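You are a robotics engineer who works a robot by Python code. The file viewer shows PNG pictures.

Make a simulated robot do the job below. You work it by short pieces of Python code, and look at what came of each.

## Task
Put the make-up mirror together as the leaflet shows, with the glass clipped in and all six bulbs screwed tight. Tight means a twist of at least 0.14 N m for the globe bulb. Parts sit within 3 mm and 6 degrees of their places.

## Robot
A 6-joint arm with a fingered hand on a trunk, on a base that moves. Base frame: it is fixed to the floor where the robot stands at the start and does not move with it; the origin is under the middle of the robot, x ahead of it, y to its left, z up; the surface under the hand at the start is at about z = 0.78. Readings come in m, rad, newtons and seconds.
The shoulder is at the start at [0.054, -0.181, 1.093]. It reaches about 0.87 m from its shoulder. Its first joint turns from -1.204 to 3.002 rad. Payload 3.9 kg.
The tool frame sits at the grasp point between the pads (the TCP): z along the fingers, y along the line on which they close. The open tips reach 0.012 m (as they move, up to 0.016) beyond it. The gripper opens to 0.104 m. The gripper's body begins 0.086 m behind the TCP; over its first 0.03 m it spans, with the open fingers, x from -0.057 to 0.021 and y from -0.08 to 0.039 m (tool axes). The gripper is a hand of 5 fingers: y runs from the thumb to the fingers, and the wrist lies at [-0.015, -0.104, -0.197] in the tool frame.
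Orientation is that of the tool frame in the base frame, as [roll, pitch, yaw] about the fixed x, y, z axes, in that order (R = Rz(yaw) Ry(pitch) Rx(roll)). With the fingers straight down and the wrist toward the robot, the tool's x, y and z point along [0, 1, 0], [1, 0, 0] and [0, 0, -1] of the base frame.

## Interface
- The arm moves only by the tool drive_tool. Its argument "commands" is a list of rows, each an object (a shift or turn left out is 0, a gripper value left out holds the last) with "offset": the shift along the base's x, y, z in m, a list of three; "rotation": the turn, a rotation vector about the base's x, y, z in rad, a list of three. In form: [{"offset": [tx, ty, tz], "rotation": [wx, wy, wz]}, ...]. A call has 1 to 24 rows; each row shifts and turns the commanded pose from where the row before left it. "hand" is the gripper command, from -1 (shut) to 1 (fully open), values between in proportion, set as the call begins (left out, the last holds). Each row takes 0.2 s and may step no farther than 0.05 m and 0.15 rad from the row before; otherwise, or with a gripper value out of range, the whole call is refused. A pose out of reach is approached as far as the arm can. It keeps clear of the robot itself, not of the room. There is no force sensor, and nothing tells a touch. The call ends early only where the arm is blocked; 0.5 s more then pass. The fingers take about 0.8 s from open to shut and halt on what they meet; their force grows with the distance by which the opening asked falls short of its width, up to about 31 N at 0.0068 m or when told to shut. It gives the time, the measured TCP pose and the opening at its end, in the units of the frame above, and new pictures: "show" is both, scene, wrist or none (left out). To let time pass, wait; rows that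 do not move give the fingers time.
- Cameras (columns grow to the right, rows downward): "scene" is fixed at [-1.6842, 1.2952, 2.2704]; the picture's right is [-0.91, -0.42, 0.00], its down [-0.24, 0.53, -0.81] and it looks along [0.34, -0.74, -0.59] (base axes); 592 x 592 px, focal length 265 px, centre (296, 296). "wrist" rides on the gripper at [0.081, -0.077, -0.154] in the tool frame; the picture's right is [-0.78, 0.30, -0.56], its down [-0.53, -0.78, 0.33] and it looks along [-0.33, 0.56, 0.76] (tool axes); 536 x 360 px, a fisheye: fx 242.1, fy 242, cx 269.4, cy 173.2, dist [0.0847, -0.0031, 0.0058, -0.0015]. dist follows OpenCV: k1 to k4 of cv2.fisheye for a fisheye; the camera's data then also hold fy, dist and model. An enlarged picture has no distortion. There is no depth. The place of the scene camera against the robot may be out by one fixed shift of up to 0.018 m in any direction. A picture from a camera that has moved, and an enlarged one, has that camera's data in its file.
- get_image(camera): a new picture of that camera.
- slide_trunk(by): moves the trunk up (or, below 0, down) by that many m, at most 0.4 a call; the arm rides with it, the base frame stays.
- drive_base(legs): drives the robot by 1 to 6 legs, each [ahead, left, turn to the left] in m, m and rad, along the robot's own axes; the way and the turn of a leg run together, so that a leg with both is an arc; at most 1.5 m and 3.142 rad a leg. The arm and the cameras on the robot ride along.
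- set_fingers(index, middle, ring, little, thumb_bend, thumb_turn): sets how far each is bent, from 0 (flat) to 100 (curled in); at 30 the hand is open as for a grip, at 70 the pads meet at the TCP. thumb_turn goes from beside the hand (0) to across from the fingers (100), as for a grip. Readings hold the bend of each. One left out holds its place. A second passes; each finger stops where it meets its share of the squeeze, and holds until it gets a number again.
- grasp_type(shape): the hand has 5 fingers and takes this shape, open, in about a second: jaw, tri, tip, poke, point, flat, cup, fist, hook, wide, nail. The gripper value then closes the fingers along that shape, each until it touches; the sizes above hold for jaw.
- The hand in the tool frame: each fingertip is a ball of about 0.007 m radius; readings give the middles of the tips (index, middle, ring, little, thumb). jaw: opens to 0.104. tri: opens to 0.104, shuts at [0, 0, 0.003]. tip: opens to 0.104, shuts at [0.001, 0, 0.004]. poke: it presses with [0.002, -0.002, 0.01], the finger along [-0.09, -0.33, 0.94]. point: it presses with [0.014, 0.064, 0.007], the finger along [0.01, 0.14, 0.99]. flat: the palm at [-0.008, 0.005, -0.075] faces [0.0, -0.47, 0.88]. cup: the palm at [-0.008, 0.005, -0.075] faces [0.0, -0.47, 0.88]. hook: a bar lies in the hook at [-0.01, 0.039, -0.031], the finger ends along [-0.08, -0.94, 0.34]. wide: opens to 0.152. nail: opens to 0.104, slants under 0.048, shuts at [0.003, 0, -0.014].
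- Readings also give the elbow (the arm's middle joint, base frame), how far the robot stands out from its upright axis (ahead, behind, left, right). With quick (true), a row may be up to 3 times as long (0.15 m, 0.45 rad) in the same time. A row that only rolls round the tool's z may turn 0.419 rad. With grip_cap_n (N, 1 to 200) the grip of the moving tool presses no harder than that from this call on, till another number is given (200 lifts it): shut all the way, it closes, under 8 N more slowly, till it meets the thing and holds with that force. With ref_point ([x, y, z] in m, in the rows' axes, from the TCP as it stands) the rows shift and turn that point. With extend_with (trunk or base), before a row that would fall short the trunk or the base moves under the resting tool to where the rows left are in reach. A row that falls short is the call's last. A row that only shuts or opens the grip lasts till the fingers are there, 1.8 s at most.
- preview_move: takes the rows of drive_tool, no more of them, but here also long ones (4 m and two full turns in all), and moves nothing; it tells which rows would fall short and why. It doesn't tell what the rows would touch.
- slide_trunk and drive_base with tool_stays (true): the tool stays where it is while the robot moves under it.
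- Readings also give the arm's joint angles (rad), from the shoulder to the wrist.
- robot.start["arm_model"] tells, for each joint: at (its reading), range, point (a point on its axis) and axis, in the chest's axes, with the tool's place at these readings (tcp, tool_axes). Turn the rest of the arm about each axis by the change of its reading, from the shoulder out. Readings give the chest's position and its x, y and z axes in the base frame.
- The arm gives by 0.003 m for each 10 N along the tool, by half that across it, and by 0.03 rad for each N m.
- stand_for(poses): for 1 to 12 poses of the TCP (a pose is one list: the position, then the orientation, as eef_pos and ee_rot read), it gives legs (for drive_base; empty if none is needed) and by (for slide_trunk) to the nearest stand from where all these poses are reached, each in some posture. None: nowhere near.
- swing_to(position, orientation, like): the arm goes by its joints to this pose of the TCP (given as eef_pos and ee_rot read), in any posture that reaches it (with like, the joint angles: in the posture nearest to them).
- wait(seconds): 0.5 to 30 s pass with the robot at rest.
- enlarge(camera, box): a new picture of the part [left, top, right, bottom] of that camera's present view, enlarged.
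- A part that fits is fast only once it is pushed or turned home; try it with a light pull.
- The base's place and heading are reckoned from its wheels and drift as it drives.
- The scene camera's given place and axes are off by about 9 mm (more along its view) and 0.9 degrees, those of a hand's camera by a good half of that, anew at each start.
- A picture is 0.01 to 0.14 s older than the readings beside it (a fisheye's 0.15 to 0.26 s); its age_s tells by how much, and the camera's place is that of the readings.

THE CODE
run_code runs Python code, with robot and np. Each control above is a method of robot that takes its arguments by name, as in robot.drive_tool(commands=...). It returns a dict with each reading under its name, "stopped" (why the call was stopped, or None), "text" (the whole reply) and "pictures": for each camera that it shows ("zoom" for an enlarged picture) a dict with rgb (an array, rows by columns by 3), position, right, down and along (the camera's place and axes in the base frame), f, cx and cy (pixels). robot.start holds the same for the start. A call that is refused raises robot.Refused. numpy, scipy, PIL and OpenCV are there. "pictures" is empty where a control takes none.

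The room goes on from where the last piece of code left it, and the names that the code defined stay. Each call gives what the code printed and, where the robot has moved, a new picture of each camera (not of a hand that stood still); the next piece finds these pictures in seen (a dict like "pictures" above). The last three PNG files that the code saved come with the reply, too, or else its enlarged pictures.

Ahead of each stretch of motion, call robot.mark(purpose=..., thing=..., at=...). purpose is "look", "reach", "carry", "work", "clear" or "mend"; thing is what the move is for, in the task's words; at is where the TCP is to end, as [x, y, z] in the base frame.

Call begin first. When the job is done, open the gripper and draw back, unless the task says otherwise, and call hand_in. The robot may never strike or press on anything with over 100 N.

Request:
begin()

```text
The code runs in /workdir/runs/start0.
time: 0.0
eef_pos: [0.5954, -0.1371, 0.9829]
ee_rot: [-3.141, -0.001, 1.572]
finger_gap: 0.1034
shape: jaw
bend: [30.0, 30.0, 30.0, 30.0, 30.0, 97.0]
fingertips: [[0.0068, 0.0576, 0.0029], [-0.0105, 0.0593, 0.0048], [-0.0284, 0.0593, -0.0001], [-0.0437, 0.0572, -0.0189], [0.0005, -0.0582, 0.0013]]
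joint angles: [1.1, -0.304, 0.0, 1.738, -0.325, -2.014, -0.056]
elbow: [0.3234, -0.0804, 0.9269]
trunk travel left (down, up): [-0.205, 0.252]
robot x, y, heading: [0.0013, -0.0015, -0.002]
stands out: [0.671, 0.284, 0.284, 0.284]
chest position: [0.0174, -0.0016, 1.0978]
chest axes: [[0.9856, 0.0002, -0.1689], [0.0, 1.0, 0.0013], [0.1689, -0.0013, 0.9856]]
at 0 s; pictures: scene, wrist
```

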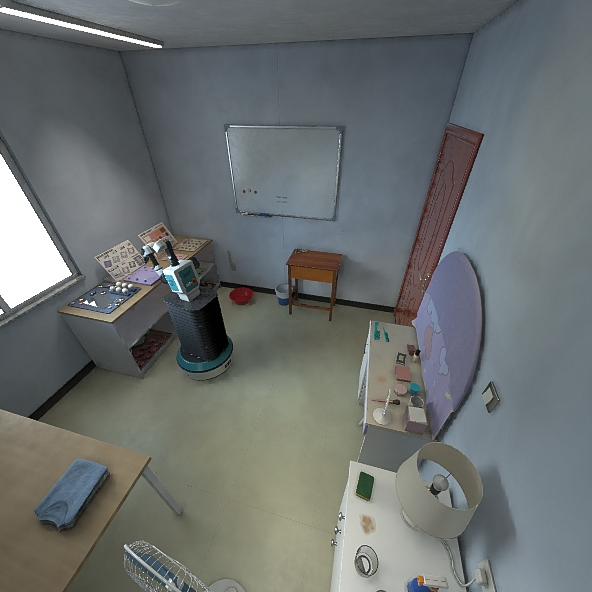

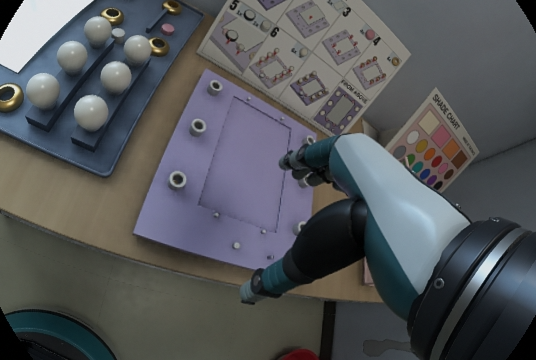

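```python
print(robot.start.keys())
for k,v in robot.start.items():
    if k not in('pictures','text'): print(k,v)
p=robot.start['pictures']
for c in p: print(c,{k:v for k,v in p[c].items() if k!='rgb'})
r=robot.enlarge(camera='scene',box=[50,200,230,380])
r=robot.enlarge(camera='wrist',box=[190,0,420,140])
r=robot.enlarge(camera='wrist',box=[0,0,210,180])
```

```text
dict_keys(['stopped', 'text', 'time', 'eef_pos', 'ee_rot', 'finger_gap', 'shape', 'bend', 'fingertips', 'joint angles', 'elbow', 'trunk travel left (down, up)', 'robot x, y, heading', 'stands out', 'chest position', 'chest axes', 'pictures', 'arm_model'])
stopped None
time 0.0
eef_pos [0.5954, -0.1371, 0.9829]
ee_rot [-3.141, -0.001, 1.572]
finger_gap 0.1034
shape jaw
bend [30.0, 30.0, 30.0, 30.0, 30.0, 97.0]
fingertips [[0.0068, 0.0576, 0.0029], [-0.0105, 0.0593, 0.0048], [-0.0284, 0.0593, -0.0001], [-0.0437, 0.0572, -0.0189], [0.0005, -0.0582, 0.0013]]
joint angles [1.1, -0.304, 0.0, 1.738, -0.325, -2.014, -0.056]
elbow [0.3234, -0.0804, 0.9269]
trunk travel left (down, up) [-0.205, 0.252]
robot x, y, heading [0.0013, -0.0015, -0.002]
stands out [0.671, 0.284, 0.284, 0.284]
chest position [0.0174, -0.0016, 1.0978]
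chest axes [[0.9856, 0.0002, -0.1689], [0.0, 1.0, 0.0013], [0.1689, -0.0013, 0.9856]]
arm_model {'at': [1.09956, -0.30404, 0.0, 1.73765, -0.32428, -2.01394, -0.05533], 'range': [[-1.15192, 2.96706], [-0.40143, 2.56563], [0.0, 0.0], [0.03491, 2.51327], [-2.86234, 2.86234], [-2.00713, 2.00713], [-3.00197, 3.00197]], 'point': [[0.0369, -0.1102, 0.0008], [0.0369, -0.1798, 0.0009], [0.1214, -0.1502, -0.0419], [0.3321, -0.081, -0.1152], [0.3889, -0.0769, -0.0312], [0.4492, -0.1486, 0.1625], [0.4893, -0.1487, 0.1249]], 'axis': [[-0.0002, -1.0, 0.0013], [-0.4517, -0.0011, -0.8922], [0.0, 0.0, 0.0], [0.2668, -0.9544, -0.1339], [0.304, -0.0485, 0.9514], [-0.0385, -0.9985, -0.0386], [0.7297, -0.0017, -0.6838]], 'slides': [False, False, False, False, False, False, False], 'tcp': [0.5859, -0.134, -0.014], 'tool_axes': [[0.0007, 1.0, -0.0017], [0.9852, -0.0004, 0.1712], [0.1712, -0.0018, -0.9852]]}
scene {'position': array([-1.6842,  1.2952,  2.2704]), 'right': array([-0.9089, -0.4171,  0.    ]), 'down': array([-0.2447,  0.5333, -0.8098]), 'along': array([ 0.3377, -0.736 , -0.5868]), 'f': 265.4, 'cx': 296.0, 'cy': 296.0, 'age_s': 0.068}
wrist {'position': array([ 0.5174, -0.0553,  1.1361]), 'right': array([ 0.2974, -0.7763,  0.5557]), 'down': array([-0.7767, -0.5352, -0.332 ]), 'along': array([ 0.5553, -0.3329, -0.7622]), 'f': 242.1, 'cx': 269.4, 'cy': 173.2, 'fy': 242.0, 'dist': array([ 0.0847, -0.0031,  0.0058, -0.0015]), 'model': 'fisheye', 'age_s': 0.18}
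at 0 s; pictures: 002_zoom.png, 003_zoom.png, 004_zoom.png
```

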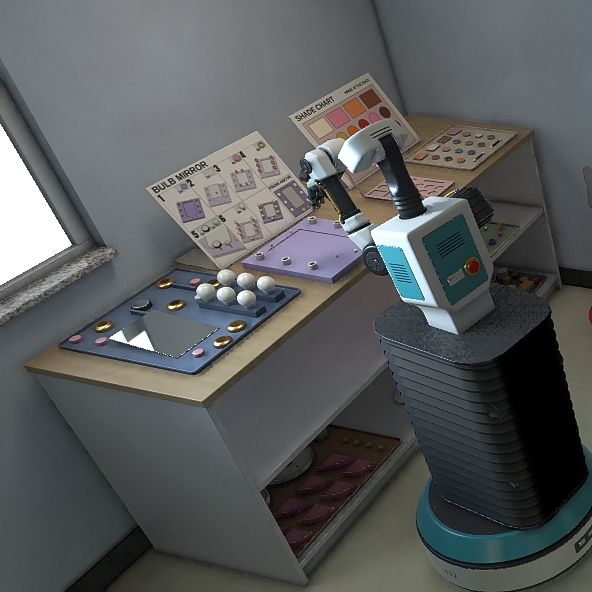

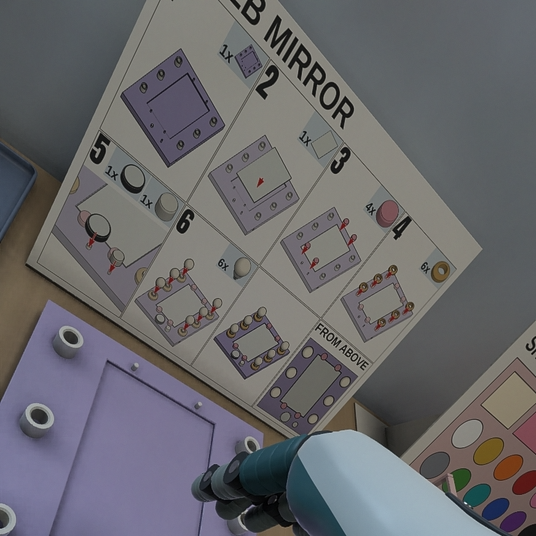

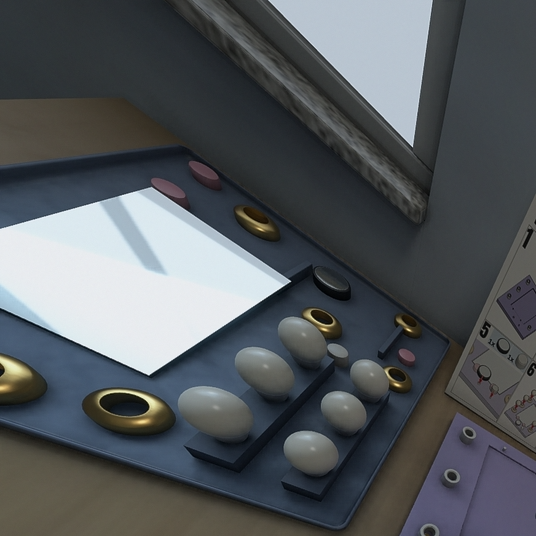

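```python
r=robot.enlarge(camera='wrist',box=[210,0,300,70])
r=robot.enlarge(camera='wrist',box=[280,0,370,70])
r=robot.enlarge(camera='wrist',box=[320,20,410,90])
```

```text
at 0 s; pictures: 005_zoom.png, 006_zoom.png, 007_zoom.png
```

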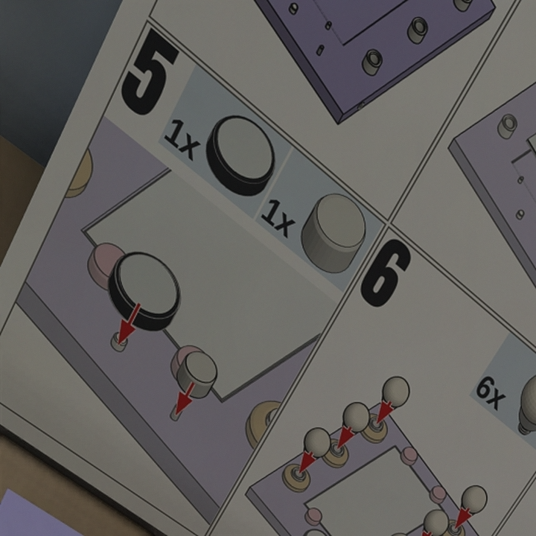

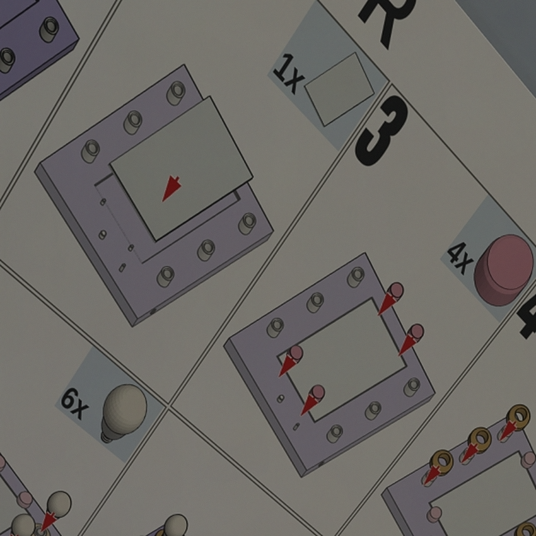

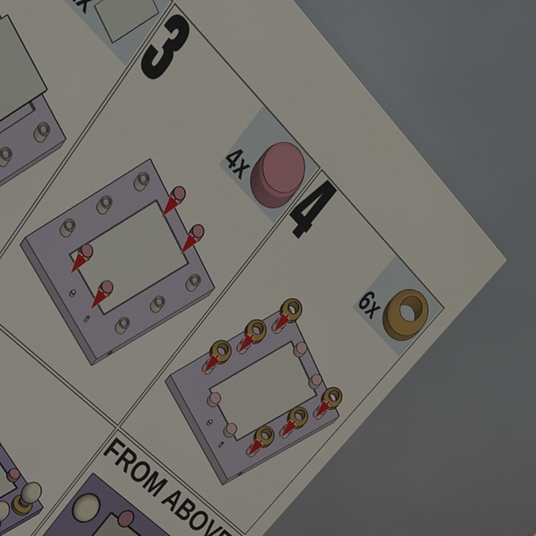

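```python
r=robot.enlarge(camera='wrist',box=[200,0,270,70])
r=robot.enlarge(camera='wrist',box=[245,35,335,115])
r=robot.enlarge(camera='wrist',box=[300,70,380,140])
```

```text
at 0 s; pictures: 008_zoom.png, 009_zoom.png, 010_zoom.png
```

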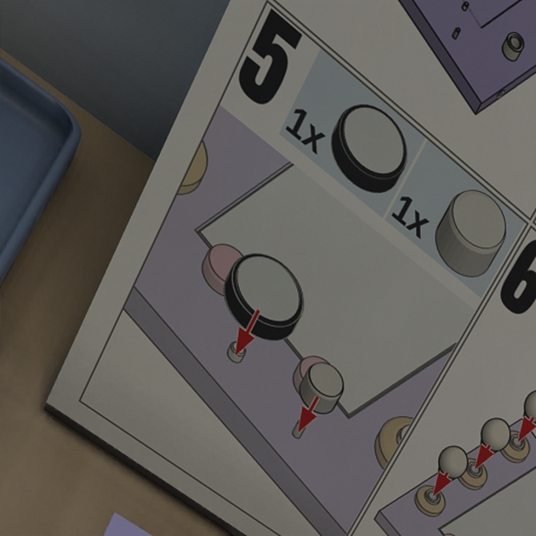

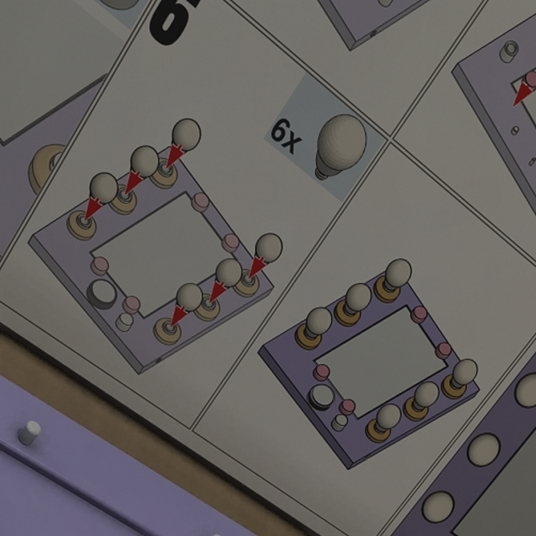

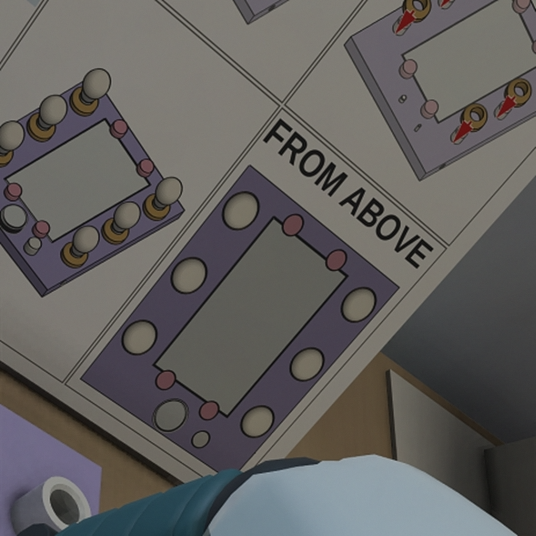

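```python
r=robot.enlarge(camera='scene',box=[60,260,150,330])
r=robot.enlarge(camera='scene',box=[90,230,170,300])
r=robot.enlarge(camera='wrist',box=[120,60,340,280])
```

```text
at 0 s; pictures: 011_zoom.png, 012_zoom.png, 013_zoom.png
```

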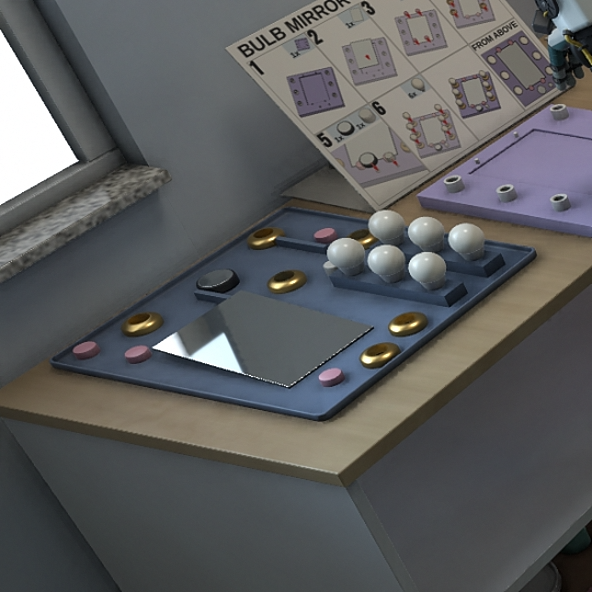

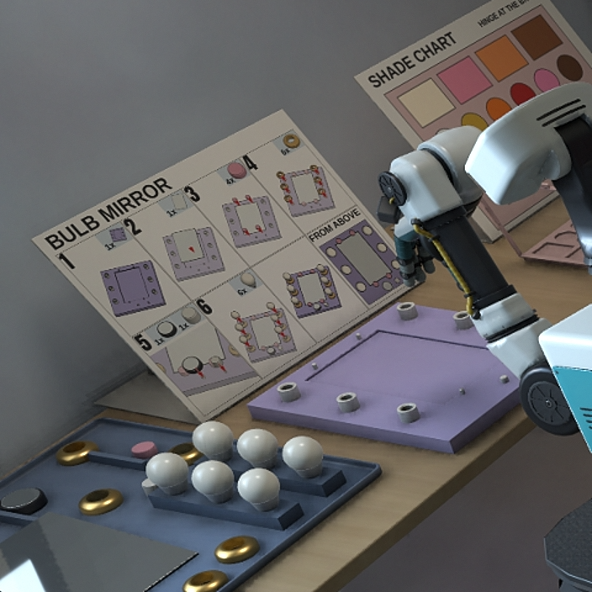

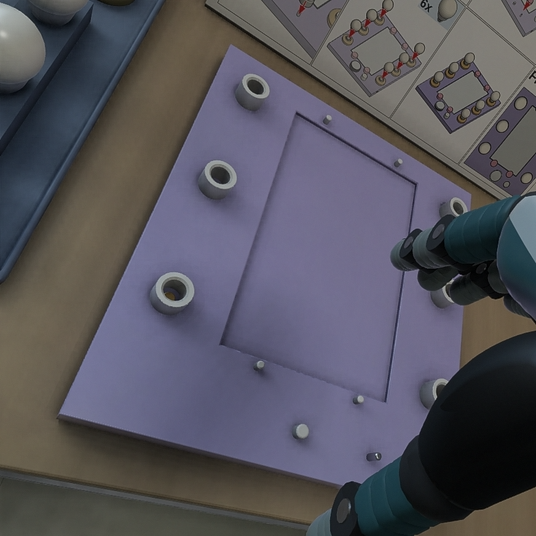

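```python
import cv2, numpy as np, pickle, os
from PIL import Image, ImageDraw
from scipy.spatial.transform import Rotation as Rot
np.set_printoptions(precision=4,suppress=True,linewidth=160)
r=robot.enlarge(camera='scene',box=[66,283,126,323])
z=r['pictures']['zoom']; print({k:v for k,v in z.items() if k!='rgb'}, z['rgb'].shape)
print(r.keys())
r=robot.enlarge(camera='scene',box=[95,272,145,312])
r=robot.enlarge(camera='wrist',box=[40,0,200,110])
z=r['pictures']['zoom']; print({k:v for k,v in z.items() if k!='rgb'}, z['rgb'].shape)
print(os.listdir('.'))
```

```text
{'position': array([-1.6842,  1.2952,  2.2704]), 'right': array([-0.9089, -0.4171,  0.    ]), 'down': array([-0.2447,  0.5333, -0.8098]), 'along': array([ 0.3377, -0.736 , -0.5868]), 'f': 2618.3, 'cx': 2269.3, 'cy': 226.9, 'age_s': 0.068} (592, 592, 3)
dict_keys(['stopped', 'text', '9.87 times; it has an f, cx and cy of its own', 'pictures'])
{'position': array([ 0.5174, -0.0553,  1.1361]), 'right': array([ 0.2974, -0.7763,  0.5557]), 'down': array([-0.7767, -0.5352, -0.332 ]), 'along': array([ 0.5553, -0.3329, -0.7622]), 'f': 450.1, 'cx': 670.0, 'cy': 582.0, 'age_s': 0.18} (536, 536, 3)
['now.json', '.link', '.new', '.mark', '.shown', 'printed.txt', 'pics']
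at 0 s; pictures: 014_zoom.png, 015_zoom.png, 016_zoom.png
```

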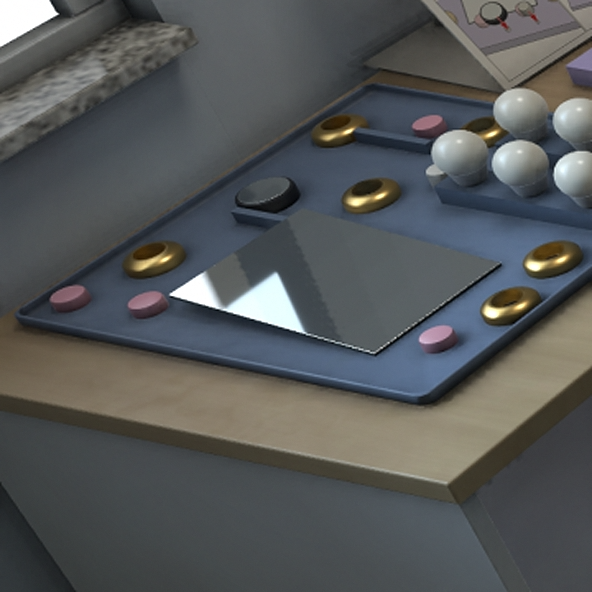

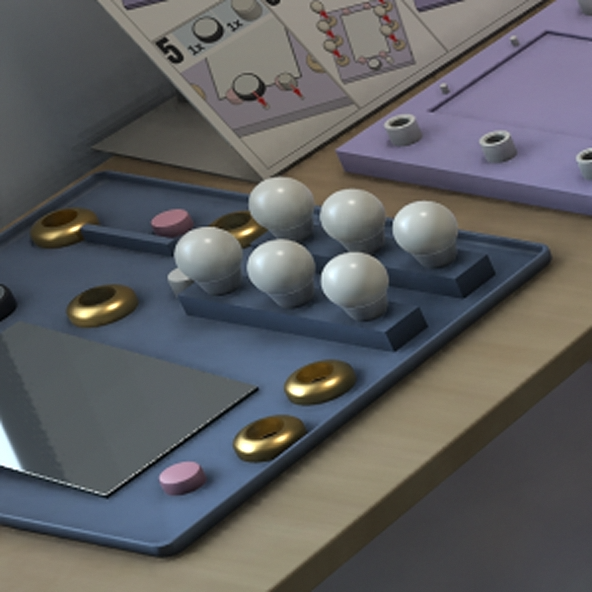

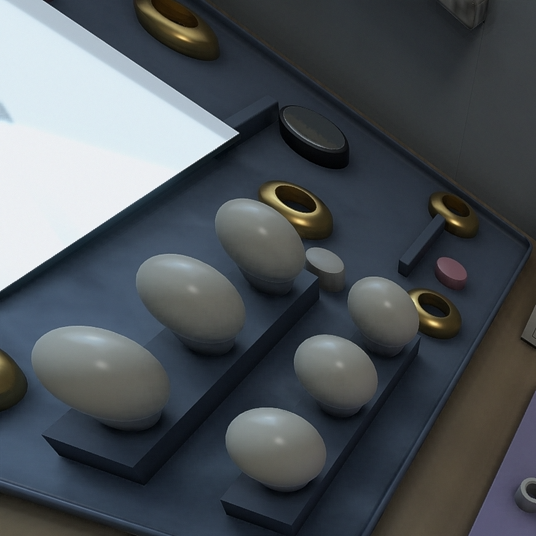

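```python
def cam_R(p): 
    M=np.stack([p['right'],p['down'],p['along']],1).astype(float)
    U,_,Vt=np.linalg.svd(M); return U@Vt
def proj(p,X):
    X=np.asarray(X,float); Y=(X-p['position'])@cam_R(p)
    if p.get('model')=='fisheye':
        r=np.hypot(Y[...,0],Y[...,1]); th=np.arctan2(r,Y[...,2]); k=p['dist']
        td=th*(1+k[0]*th**2+k[1]*th**4+k[2]*th**6+k[3]*th**8)
        s=td/np.maximum(r,1e-12)
        return np.stack([p['cx']+p['f']*s*Y[...,0],p['cy']+p['fy']*s*Y[...,1]],-1)
    return np.stack([p['cx']+p['f']*Y[...,0]/Y[...,2],p['cy']+p.get('fy',p['f'])*Y[...,1]/Y[...,2]],-1)
def ray(p,uv):
    uv=np.asarray(uv,float)
    x=(uv[...,0]-p['cx'])/p['f']; y=(uv[...,1]-p['cy'])/p.get('fy',p['f'])
    if p.get('model')=='fisheye':
        td=np.hypot(x,y); th=td.copy(); k=p['dist']
        for _ in range(20):
            f=th*(1+k[0]*th**2+k[1]*th**4+k[2]*th**6+k[3]*th**8)-td
            df=1+3*k[0]*th**2+5*k[1]*th**4+7*k[2]*th**6+9*k[3]*th**8
            th=th-f/df
        s=np.sin(th)/np.maximum(td,1e-12)
        d=np.stack([x*s,y*s,np.cos(th)],-1)
    else:
        d=np.stack([x,y,np.ones_like(x)],-1); d/=np.linalg.norm(d,axis=-1,keepdims=True)
    return d@cam_R(p).T
def onz(p,uv,z):
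    d=ray(p,uv); t=(z-p['position'][2])/d[...,2]
    return p['position']+d*t[...,None]
def tri(obs):
    A=np.zeros((3,3)); b=np.zeros(3)
    for p,uv in obs:
        d=ray(p,uv); M=np.eye(3)-np.outer(d,d); A+=M; b+=M@p['position']
    X=np.linalg.solve(A,b)
    return X,[np.linalg.norm(np.cross(X-p['position'],ray(p,uv))) for p,uv in obs]
def ortho(p,x0,x1,y0,y1,z,res=0.001,grid=0.05,gain=1.0):
    # up = +x, left = +y
    xs=np.arange(x1,x0,-res); ys=np.arange(y1,y0,-res)
    X=np.stack(np.meshgrid(xs,ys,indexing='ij'),-1); X=np.concatenate([X,np.full(X.shape[:2]+(1,),z)],-1)
    uv=proj(p,X).astype(np.float32)
    im=cv2.remap(p['rgb'],uv[...,0],uv[...,1],cv2.INTER_CUBIC)
    im=np.clip(im*gain,0,255).astype(np.uint8)
    if grid:
        ov=im.copy()
        for gx in np.arange(np.ceil(x0/grid)*grid,x1,grid):
            r=int(round((x1-gx)/res)); cv2.line(ov,(0,r),(im.shape[1],r),(255,255,0),1)
        for gy in np.arange(np.ceil(y0/grid)*grid,y1,grid):
            c=int(round((y1-gy)/res)); cv2.line(ov,(c,0),(c,im.shape[0]),(255,255,0),1)
        im=cv2.addWeighted(im,0.75,ov,0.25,0)
        for gx in np.arange(np.ceil(x0/grid)*grid,x1,grid):
            r=int(round((x1-gx)/res)); cv2.putText(im,'%.3f'%gx,(0,r-2),cv2.FONT_HERSHEY_SIMPLEX,0.35,(255,255,0),1)
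        for gy in np.arange(np.ceil(y0/grid)*grid,y1,grid):
            c=int(round((y1-gy)/res)); cv2.putText(im,'%.3f'%gy,(c+2,10),cv2.FONT_HERSHEY_SIMPLEX,0.35,(255,255,0),1)
    return im
def save(im,name): Image.fromarray(im).save(name)
def enl(cam,box): return robot.enlarge(camera=cam,box=[float(b) for b in box])['pictures']['zoom']
W0=robot.start['pictures']['wrist']; S0=robot.start['pictures']['scene']
Sz=enl('scene',[66,240,166,340])
Wz=enl('wrist',[120,60,340,280])
save(ortho(W0,0.3,1.0,-0.45,0.6,0.785,res=0.001,gain=1.4),'o1.png')
save(ortho(Sz,0.3,1.0,-0.45,0.6,0.785,res=0.001,gain=1.3),'o2.png')
save(Sz['rgb'],'o3.png')
```

```text
at 0 s; pictures: o1.png, o2.png, o3.png
```

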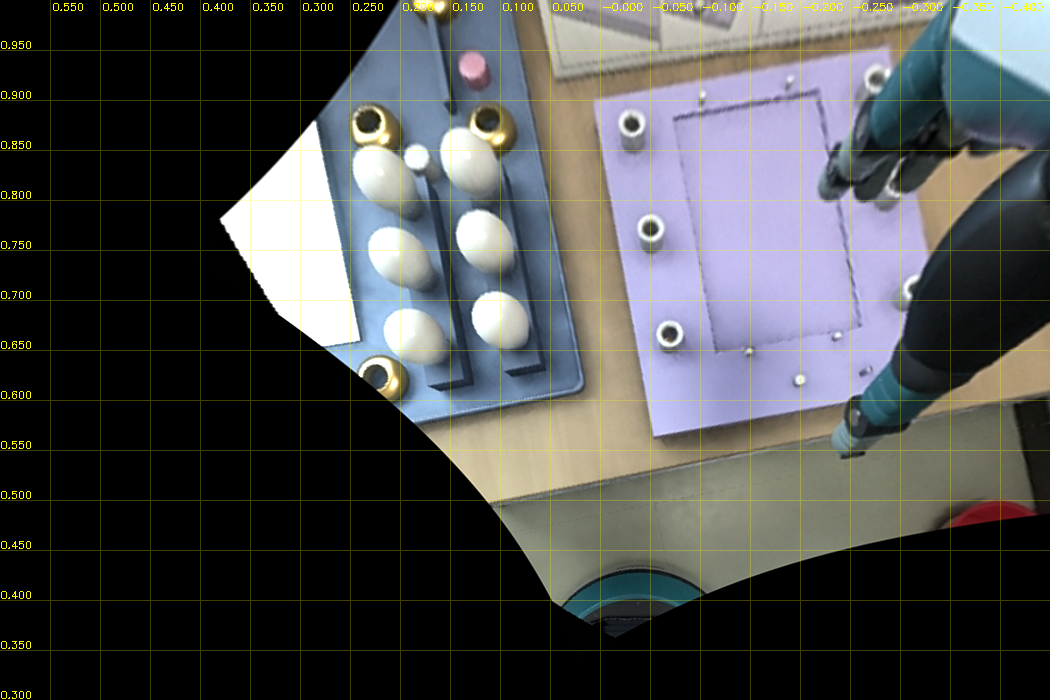

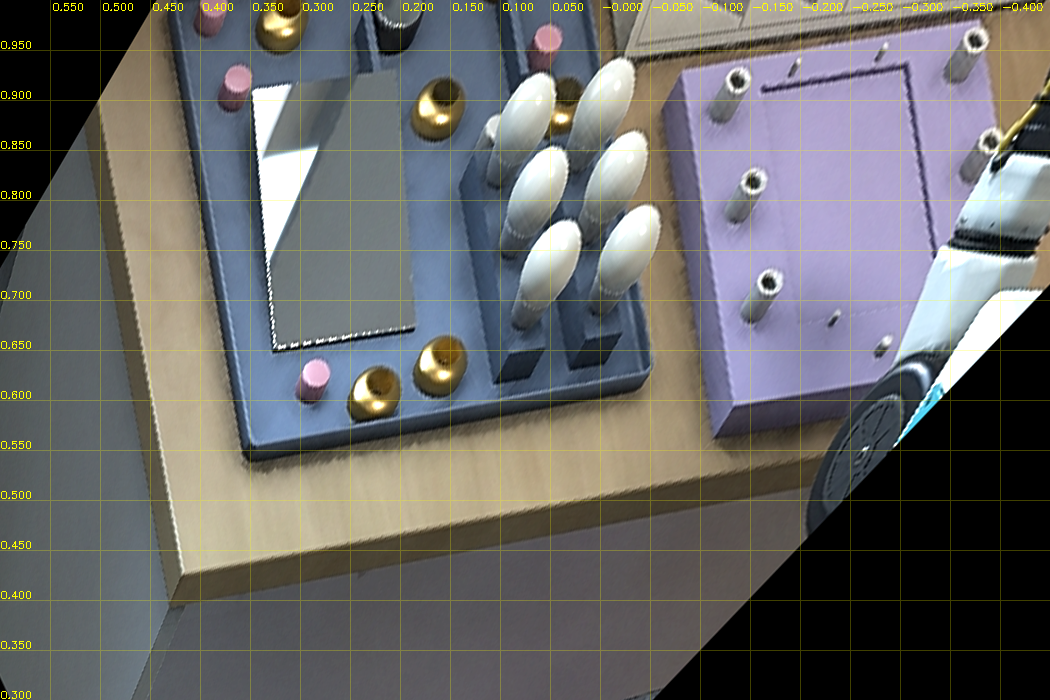

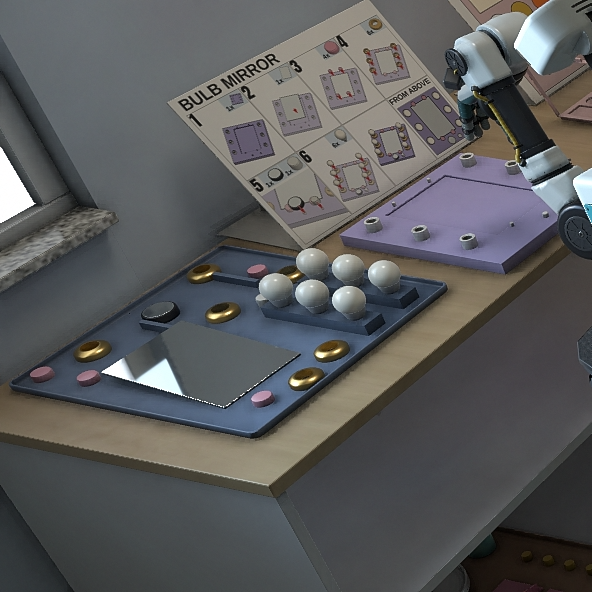

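```python
def Rof(r): return Rot.from_euler('xyz',r['ee_rot']).as_matrix()
def tips_world(r): return np.array(r['eef_pos'])+np.array(r['fingertips'])@Rof(r).T
st=robot.start
print(tips_world(st)); print(proj(S0,tips_world(st))); print(proj(W0,tips_world(st)))
Sh=enl('scene',[135,235,185,285])
def mark(im,uvs,col=(255,0,0),r=3,scale=1):
    im=im.copy()
    if scale!=1: im=cv2.resize(im,None,fx=scale,fy=scale,interpolation=cv2.INTER_CUBIC)
    for uv in np.atleast_2d(uvs):
        c=((uv+0.5)*scale-0.5)
        cv2.circle(im,(int(round(c[0]*16)),int(round(c[1]*16))),int(r*16),col,1,cv2.LINE_AA,4)
    return im
save(mark(Sh['rgb'],proj(Sh,tips_world(st)),scale=1.5),'a.png')
Wh=enl('wrist',[220,130,360,320])
save(mark(Wh['rgb'],proj(Wh,tips_world(st)),scale=1.5),'b.png')
Sf=enl('scene',[118,255,168,305]); save(cv2.resize(Sf['rgb'],None,fx=1.5,fy=1.5,interpolation=cv2.INTER_CUBIC),'c.png')
```

```text
[[ 0.653  -0.1302  0.98  ]
 [ 0.6547 -0.1475  0.9781]
 [ 0.6547 -0.1654  0.9829]
 [ 0.6527 -0.1807  1.0017]
 [ 0.5372 -0.1367  0.9816]]
[[139.5816 266.6355]
 [141.0213 265.9752]
 [142.3858 264.7253]
 [143.1976 262.4025]
 [148.6105 268.672 ]]
[[282.332  158.4665]
 [295.5142 168.0967]
 [312.5126 176.4758]
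 [337.5035 180.4512]
 [244.8917 289.1861]]
at 0 s; pictures: a.png, b.png, c.png
```

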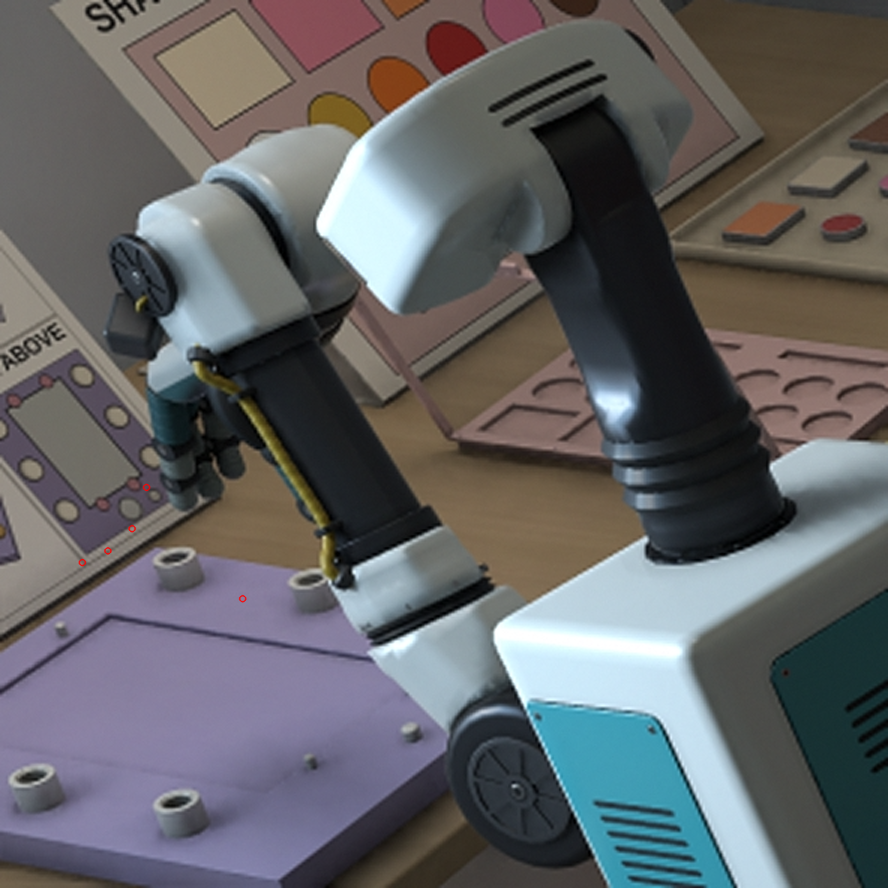

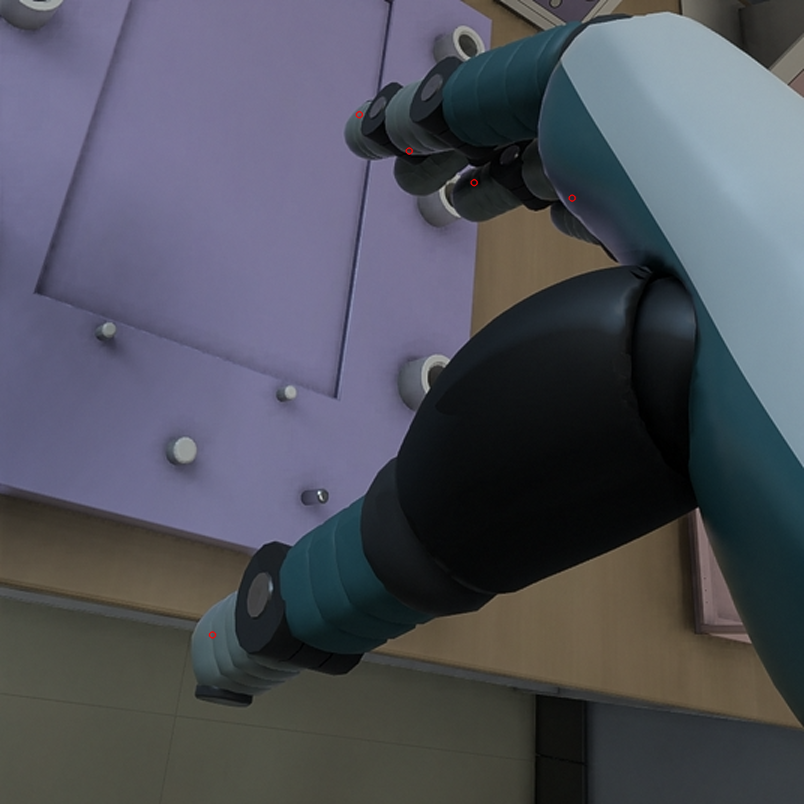

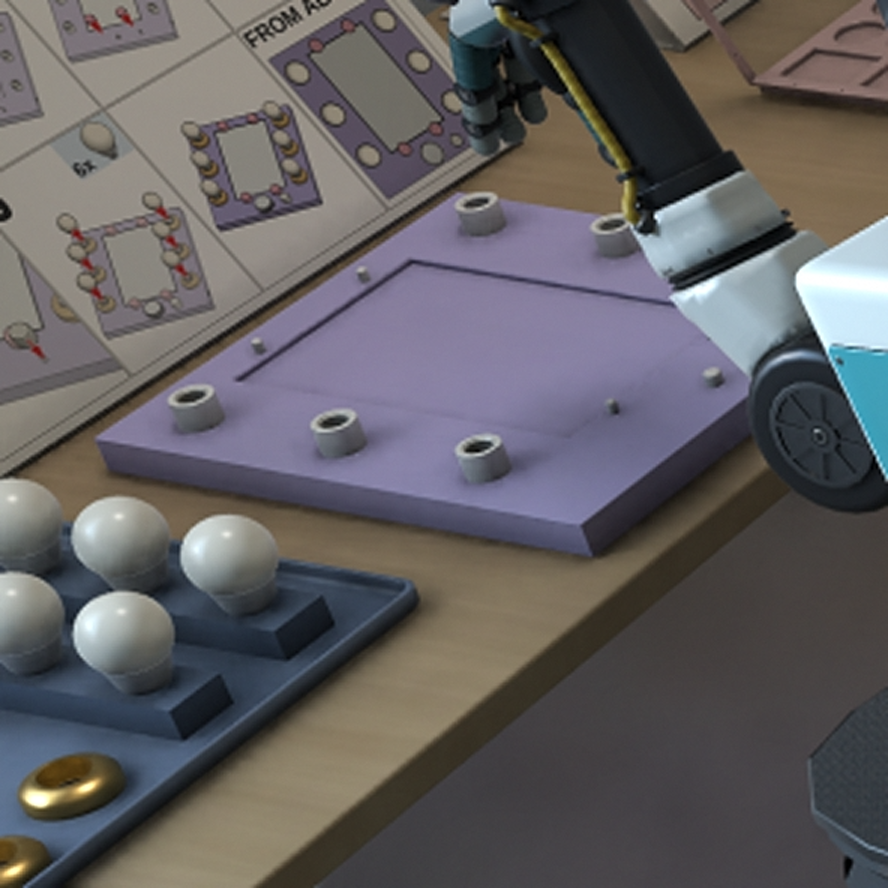

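```python
def rotfix(p,Rc,dp=np.zeros(3)):
    q=dict(p); 
    for k in('right','down','along'): q[k]=Rc@np.array(p[k])
    q['position']=np.array(p['position'])+dp
    return q
T=tips_world(st)
obs=np.array([[183,493],[208,484],[232,462]])/1.5
d1=ray(Sh,obs); d2=T[:3]-Sh['position']; d2/=np.linalg.norm(d2,axis=1,keepdims=True)
a=d1.mean(0);b=d2.mean(0); RS=Rot.from_rotvec(np.cross(a,b)).as_matrix(); print(np.cross(a,b))
Sfc=rotfix(Sf,RS)
pairs={'sockL_far':((193,395),(255,85)),'sockL_mid':((335,419),(220,174)),'sockL_near':((481,445),(174,288)),
'c_farL':((97,440),(232,45)),'c_nearL':((582,528),(59,414)),'rec_farL':((236,378),(296,111)),'rec_farR':((411,260),(418,183)),
'peg_fl':((257,342),(329,117)),'peg_fr':((362,270),(400,160)),'peg_nl':((611,402),(260,365)),'knobpeg':((712,372),(302,431))}
for k,(s,w) in pairs.items():
    X,e=tri([(Sfc,np.array(s)/1.5),(Wz,np.array(w))]); print(k,X,np.round(e,4))
```

```text
[0.0108 0.0018 0.0176]
sockL_far [ 0.852  -0.0324  0.8127] [0.0025 0.0025]
sockL_mid [ 0.7534 -0.0495  0.8142] [0.003 0.003]
sockL_near [ 0.6558 -0.0665  0.8148] [0.0024 0.0024]
c_farL [0.8972 0.0046 0.7907] [0.0026 0.0026]
c_nearL [ 0.5643 -0.0511  0.795 ] [0.0039 0.0039]
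rec_farL [ 0.8769 -0.0726  0.7946] [0.0028 0.0028]
rec_farR [ 0.9097 -0.2173  0.7893] [0.0028 0.0028]
peg_fl [ 0.8932 -0.1009  0.7992] [0.0026 0.0026]
peg_fr [ 0.9075 -0.1846  0.8002] [0.0024 0.0024]
peg_nl [ 0.6427 -0.1418  0.805 ] [0.0035 0.0035]
knobpeg [ 0.6147 -0.1889  0.8068] [0.0032 0.0032]
at 0 s; pictures: none, as the robot has not moved
```

```python
Wg=enl('wrist',[0,0,210,180]); Sg=enl('scene',[66,283,126,323]); Sgc=rotfix(Sg,RS)
pairs={'g_farR':((303,207),(291,282)),'g_nearR':((502,265),(149,376)),'g_farL':((170,295),(151,186)),
'clipA':((69,293),(205,170)),'clipB':((146,299),(169,187)),'clipC':((429,122),(407,354)),'black':((266,188),(332,278)),'bar_end':((232,211),(310,265)),
'bulb_farL':((459,152),(303,341)),'ringmid':((370,187),(321,317))}
for k,(s,w) in pairs.items():
    X,e=tri([(Sgc,np.array(s)),(Wg,np.array(w))]); print(k,X,np.round(e,4))
Sall=rotfix(enl('scene',[62,268,152,358]),RS)
save(ortho(Sall,0.4,1.1,-0.1,0.65,0.778,res=0.0008,gain=1.3),'o2.png')
save(ortho(Wg,0.4,1.1,-0.1,0.65,0.778,res=0.0008,gain=1.3),'o1.png')
```

```text
g_farR [0.8943 0.2841 0.7936] [0.0046 0.0046]
g_nearR [0.6659 0.2497 0.7769] [0.0034 0.0034]
g_farL [0.8726 0.4242 0.7935] [0.0037 0.0037]
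clipA [0.9739 0.4581 0.7853] [0.0039 0.0039]
clipB [0.8991 0.4332 0.7861] [0.0038 0.0038]
clipC [0.9401 0.1296 0.7857] [0.0024 0.0024]
black [0.9656 0.2769 0.7898] [0.0039 0.0039]
bar_end [0.9658 0.3114 0.7834] [0.0056 0.0056]
bulb_farL [0.7871 0.1841 0.8275] [0.0046 0.0046]
ringmid [0.878  0.2312 0.7891] [0.0034 0.0034]
at 0 s; pictures: o2.png, o1.png
```

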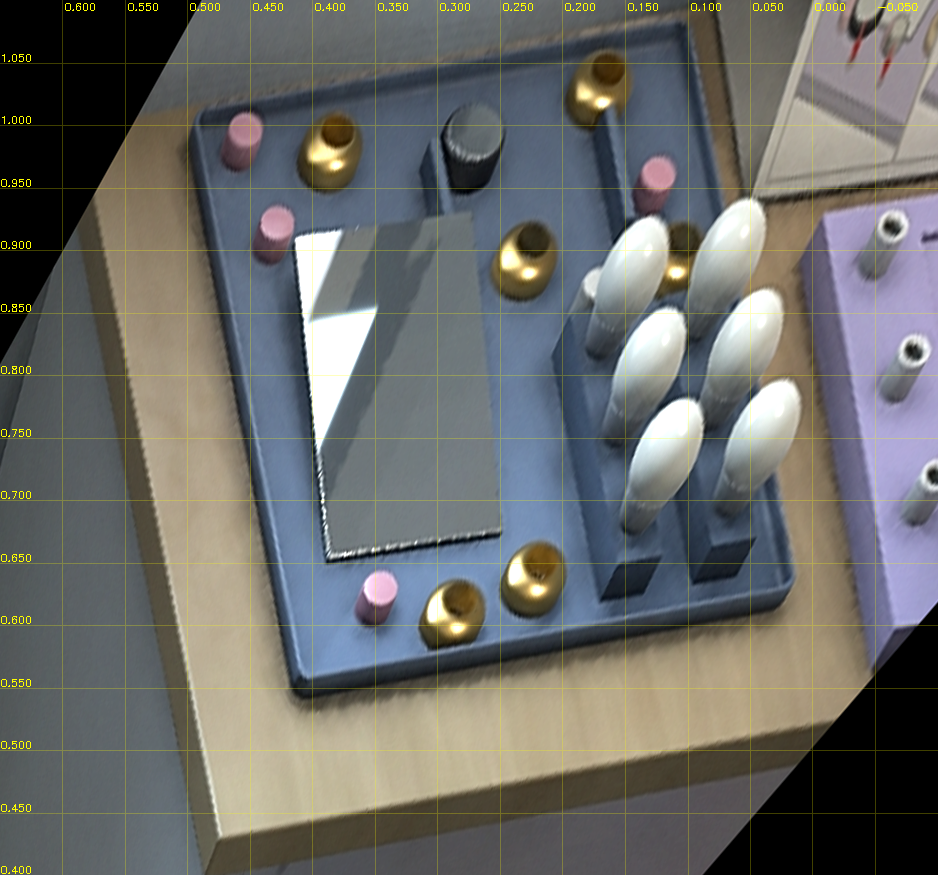

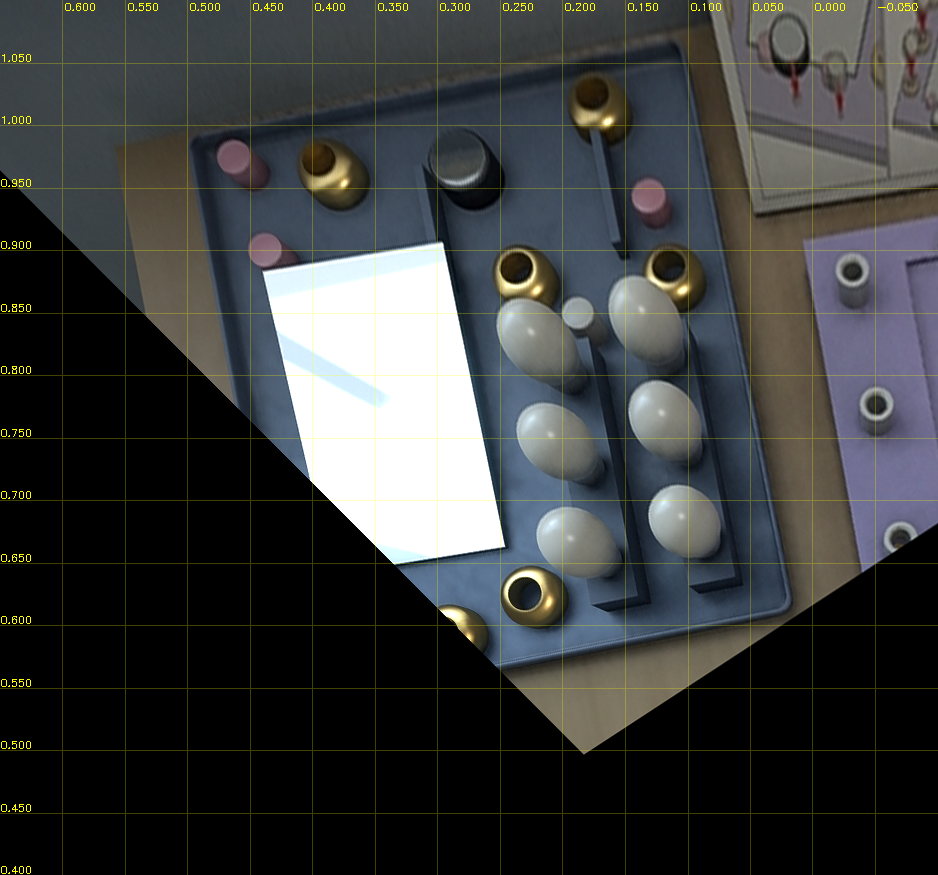

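```python
AM=robot.start['arm_model']
Q0=np.array(AM['at']); RNG=np.array(AM['range']); PT=np.array(AM['point']); AX=np.array(AM['axis']); 
ACT=[0,1,3,4,5,6]
for i in ACT: AX[i]/=np.linalg.norm(AX[i])
TCP0=np.array(AM['tcp']); TA=np.array(AM['tool_axes']).T
U,_,Vt=np.linalg.svd(TA); TA=U@Vt
def rod(a,t):
    K=np.array([[0,-a[2],a[1]],[a[2],0,-a[0]],[-a[1],a[0],0]]); return np.eye(3)+np.sin(t)*K+(1-np.cos(t))*K@K
def fk(q,full=False):
    R=np.eye(3); t=np.zeros(3); ax=[];pt=[]
    for i in ACT:
        ax.append(R@AX[i]); pt.append(R@PT[i]+t)
        Ri=rod(AX[i],q[i]-Q0[i]); t=t+R@(PT[i]-Ri@PT[i]); R=R@Ri
    p=R@TCP0+t
    if full: return p,R@TA,np.array(ax),np.array(pt)
    return p,R@TA
def ik(p,R,q0,it=40,clip=True):
    q=np.array(q0,float)
    for _ in range(it):
        pp,RR,ax,pt=fk(q,True)
        e=np.r_[p-pp,0.3*Rot.from_matrix(R@RR.T).as_rotvec()]
        if np.linalg.norm(e)<1e-5: break
        J=np.r_[np.cross(ax,pp-pt).T,0.3*ax.T]
        dq=J.T@np.linalg.solve(J@J.T+1e-5*np.eye(6),e)
        m=np.abs(dq).max()
        if m>0.4: dq*=0.4/m
        q[ACT]+=dq
        if clip: q=np.clip(q,RNG[:,0],RNG[:,1])
    return q,np.linalg.norm(e)
def Rz(a): return Rot.from_euler('z',a).as_matrix()
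RD=np.array([[0,1,0],[1,0,0],[0,0,-1]],float).T   # fingers down, wrist toward robot
def Rdown(psi): return Rz(psi)@RD
CH0=np.array(st['chest position']); CA0=np.array(st['chest axes']).T
def chest_for(x,y,h,dz): 
    return np.array([x,y,0])+Rz(h)@np.array([0.0161,0,1.0978+dz]), Rz(h)@CA0
def ikw(p,R,ch,q0,**k): return ik(ch[1].T@(np.array(p)-ch[0]),ch[1].T@R,q0,**k)
def yawrange(p,ch,psi0=0.5,step=0.1,q0=Q0,margin=0.05):
    q,e=ikw(p,Rdown(psi0),ch,q0,it=100)
    if e>1e-3: return None
    out=[]
    for s in(-1,1):
        qq=q; a=psi0
        while abs(a-psi0)<6.3:
            qn,e=ikw(p,Rdown(a+s*step),ch,qq,it=15)
            lim=np.minimum(qn-RNG[:,0],RNG[:,1]-qn)[ACT].min()
            if e>1e-3 or lim<margin or np.abs(qn-qq).max()>0.5: break
            qq=qn;a+=s*step
        out.append(round(np.degrees(a)))
    return out
H=np.radians(10)
for dz in(0,0.12,0.24):
    print('dz',dz)
    ch=chest_for(0,0,0,dz)
    for x in(0.45,0.55,0.65,0.75,0.85):
        print(x,[yawrange([x,y,0.85],ch) for y in(-0.45,-0.3,-0.15,0,0.15,0.3)])
```

```text
dz 0
0.45 [None, [-11, 86], None, None, None, None]
0.55 [[-86, 69], [-69, 69], [-6, 34], None, None, None]
0.65 [[-103, 46], [-115, 80], [-97, 92], None, None, None]
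0.75 [None, [-57, 29], [-52, 46], [17, 40], None, None]
0.85 [None, None, None, None, None, None]
dz 0.12
0.45 [[23, 92], [-92, 92], [11, 74], None, None, None]
0.55 [[-149, 80], [-103, 86], [-11, 86], None, None, None]
0.65 [[-92, 34], [-103, 69], [-97, 92], [29, 29], None, None]
0.75 [None, None, [-40, 34], None, None, None]
0.85 [None, None, None, None, None, None]
dz 0.24
0.45 [[-143, 115], [-120, 109], [-6, 103], None, None, None]
0.55 [[-120, 52], [-138, 103], [-46, 126], None, None, None]
0.65 [None, [-80, 46], [-74, 69], [23, 63], None, None]
0.75 [None, None, None, None, None, None]
0.85 [None, None, None, None, None, None]
at 0 s; pictures: none, as the robot has not moved
```

```python
def brod(a,t):
    K=np.array([[0,-a[2],a[1]],[a[2],0,-a[0]],[-a[1],a[0],0]])
    return np.eye(3)+np.sin(t)[:,None,None]*K+(1-np.cos(t))[:,None,None]*(K@K)
def bfk(q):
    n=len(q); R=np.tile(np.eye(3),(n,1,1)); t=np.zeros((n,3)); ax=[];pt=[]
    for i in ACT:
        ax.append(R@AX[i]); pt.append(R@PT[i]+t)
        Ri=brod(AX[i],q[:,i]-Q0[i]); t=t+np.einsum('nij,nj->ni',R,PT[i]-Ri@PT[i]); R=R@Ri
    return R@TCP0+t,R@TA,np.stack(ax,1),np.stack(pt,1)
def bik(p,R,q0,it=30):
    q=np.array(q0,float)
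    for _ in range(it):
        pp,RR,ax,pt=bfk(q)
        e=np.c_[p-pp,0.3*Rot.from_matrix(R@RR.transpose(0,2,1)).as_rotvec()]
        J=np.concatenate([np.cross(ax,pp[:,None]-pt),0.3*ax],2).transpose(0,2,1)
        dq=np.einsum('nji,nj->ni',J,np.linalg.solve(J@J.transpose(0,2,1)+1e-4*np.eye(6),e[...,None])[...,0])
        m=np.abs(dq).max(1,keepdims=True); dq*=np.minimum(1,0.5/np.maximum(m,1e-9))
        q[:,ACT]+=dq; q=np.clip(q,RNG[:,0],RNG[:,1])
    return q,np.linalg.norm(e,axis=1),pt
import time
t0=time.time()
GX=np.arange(-0.2,0.86,0.05); GY=np.arange(-0.95,0.31,0.05); GP=np.radians(np.arange(-180,180,15))
def reachmap(dz,z=0.80,seeds=None):
    ch=chest_for(0,0,0,dz)
    X,Y,P=np.meshgrid(GX,GY,GP,indexing='ij')
    p=np.c_[X.ravel(),Y.ravel(),np.full(X.size,z)]
    R=Rot.from_euler('z',P.ravel()[:,None]).as_matrix()@RD
    pc=(p-ch[0])@ch[1]; Rc=ch[1].T@R
    wr=p+R@np.array([-0.015,-0.104,-0.197]); near=np.linalg.norm(wr-(ch[0]+ch[1]@PT[1]),axis=1)<0.72
    ok=np.zeros(X.size,bool); ez=np.zeros(X.size); Q=np.zeros((X.size,7))
    for s in seeds:
        idx=np.where(near&~ok)[0]
        q,e,pt=bik(pc[idx],Rc[idx],np.tile(s,(len(idx),1)),it=22)
        lim=np.minimum(q-RNG[:,0],RNG[:,1]-q)[:,ACT].min(1)
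        g=(e<1e-3)&(lim>0.03)&(q[:,5]<0)
        ok[idx[g]]=True; Q[idx[g]]=q[g]; ez[idx[g]]=(pt[g,2]@ch[1].T+ch[0])[:,2]
    return ok.reshape(X.shape),ez.reshape(X.shape),Q.reshape(X.shape+(7,))
seeds=[np.array([0.8,0.2,0,1.3,-0.1,-1.6,0]),np.array([0.6,1.0,0,1.2,0.8,-1.5,-0.8])]
RM={}
for dz in(0.1,):
    RM[dz]=reachmap(dz,seeds=seeds)
    ok=RM[dz][0]
    print('dz',dz,time.time()-t0)
    print('     ',' '.join('%3d'%round(y*100) for y in GY[::-1]))
    for i in range(len(GX))[::-1]: print('%5.2f'%GX[i],' '.join('%3d'%(15*ok[i,j].sum()) for j in range(len(GY))[::-1]))
```

```text
dz 0.1 4.424011707305908
       30  25  20  15  10   5   0  -5 -10 -15 -20 -25 -30 -35 -40 -45 -50 -55 -60 -65 -70 -75 -80 -85 -90 -95
 0.85   0   0   0   0   0   0   0   0   0   0   0   0   0   0   0   0   0   0   0   0   0   0   0   0   0   0
 0.80   0   0   0   0   0   0   0   0   0   0   0   0   0   0   0   0   0   0   0   0   0   0   0   0   0   0
 0.75   0   0   0   0   0   0   0  30  45  60  60  60  45   0   0   0   0   0   0   0   0   0   0   0   0   0
 0.70   0   0   0   0   0  15  60  90 135 135 120 135 120 105  90  60   0   0   0   0   0   0   0   0   0   0
 0.65   0   0   0   0  15  30  45  90 135 180 180 180 165 150 150 135  90  60   0   0   0   0   0   0   0   0
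 0.60   0   0   0   0   0  45  60 105 135 255 240 240 225 210 195 165 150 120  75   0   0   0   0   0   0   0
 0.55   0   0   0   0   0  45  60  75  90 135 210 210 210 240 255 225 195 165 135  90   0   0   0   0   0   0
 0.50   0   0   0   0   0   0  15  45  60  90 210 210 210 210 210 225 240 195 165 120  90   0   0   0   0   0
 0.45   0   0   0   0   0   0   0  15  60  75 150 210 195 195 195 210 210 225 210 165 135  75   0   0   0   0
 0.40   0   0   0   0   0   0   0   0  30  75 120 210 210 210 165 150 135 135 165 150 165 105  45   0   0   0
 0.35   0   0   0   0   0   0   0   0  15  60 105 210 165 150 120  90  75  75 105 120 105 135  90   0   0   0
 0.30   0   0   0   0   0   0   0   0   0  45  45  90 120 105  90  60  60  75  75  60  90  75  90  45   0   0
 0.25   0   0   0   0   0   0   0   0   0   0  30  30  90  75  60  45  45  60  60  75  75  60  75  75   0   0
 0.20   0   0   0   0   0   0   0   0   0   0   0  15  45  30   0   0   0   0   0  75  45  60  45  60   0   0
 0.15   0   0   0   0   0   0   0   0   0   0   0   0  15   0   0   0   0   0   0  45  15  30  30  45   0   0
 0.10   0   0   0   0   0   0   0   0   0   0   0   0   0   0   0   0   0   0   0   0   0  15  15  15  15   0
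 0.05   0   0   0   0   0   0   0   0   0   0   0   0   0   0   0   0   0   0   0   0   0   0  15  30  15   0
-0.00   0   0   0   0   0   0   0   0   0   0   0   0   0   0   0   0   0   0   0   0   0   0  15  15  15   0
-0.05   0   0   0   0   0   0   0   0   0   0   0   0   0   0   0   0   0   0   0   0   0   0  15  15   0   0
-0.10   0   0   0   0   0   0   0   0   0   0   0   0   0   0   0   0   0   0   0   0   0   0   0   0   0   0
-0.15   0   0   0   0   0   0   0   0   0   0   0   0   0   0   0   0   0   0   0   0   0   0   0   0   0   0
-0.20   0   0   0   0   0   0   0   0   0   0   0   0   0   0   0   0   0   0   0   0   0   0   0   0   0   0
at 0 s; pictures: none, as the robot has not moved
```

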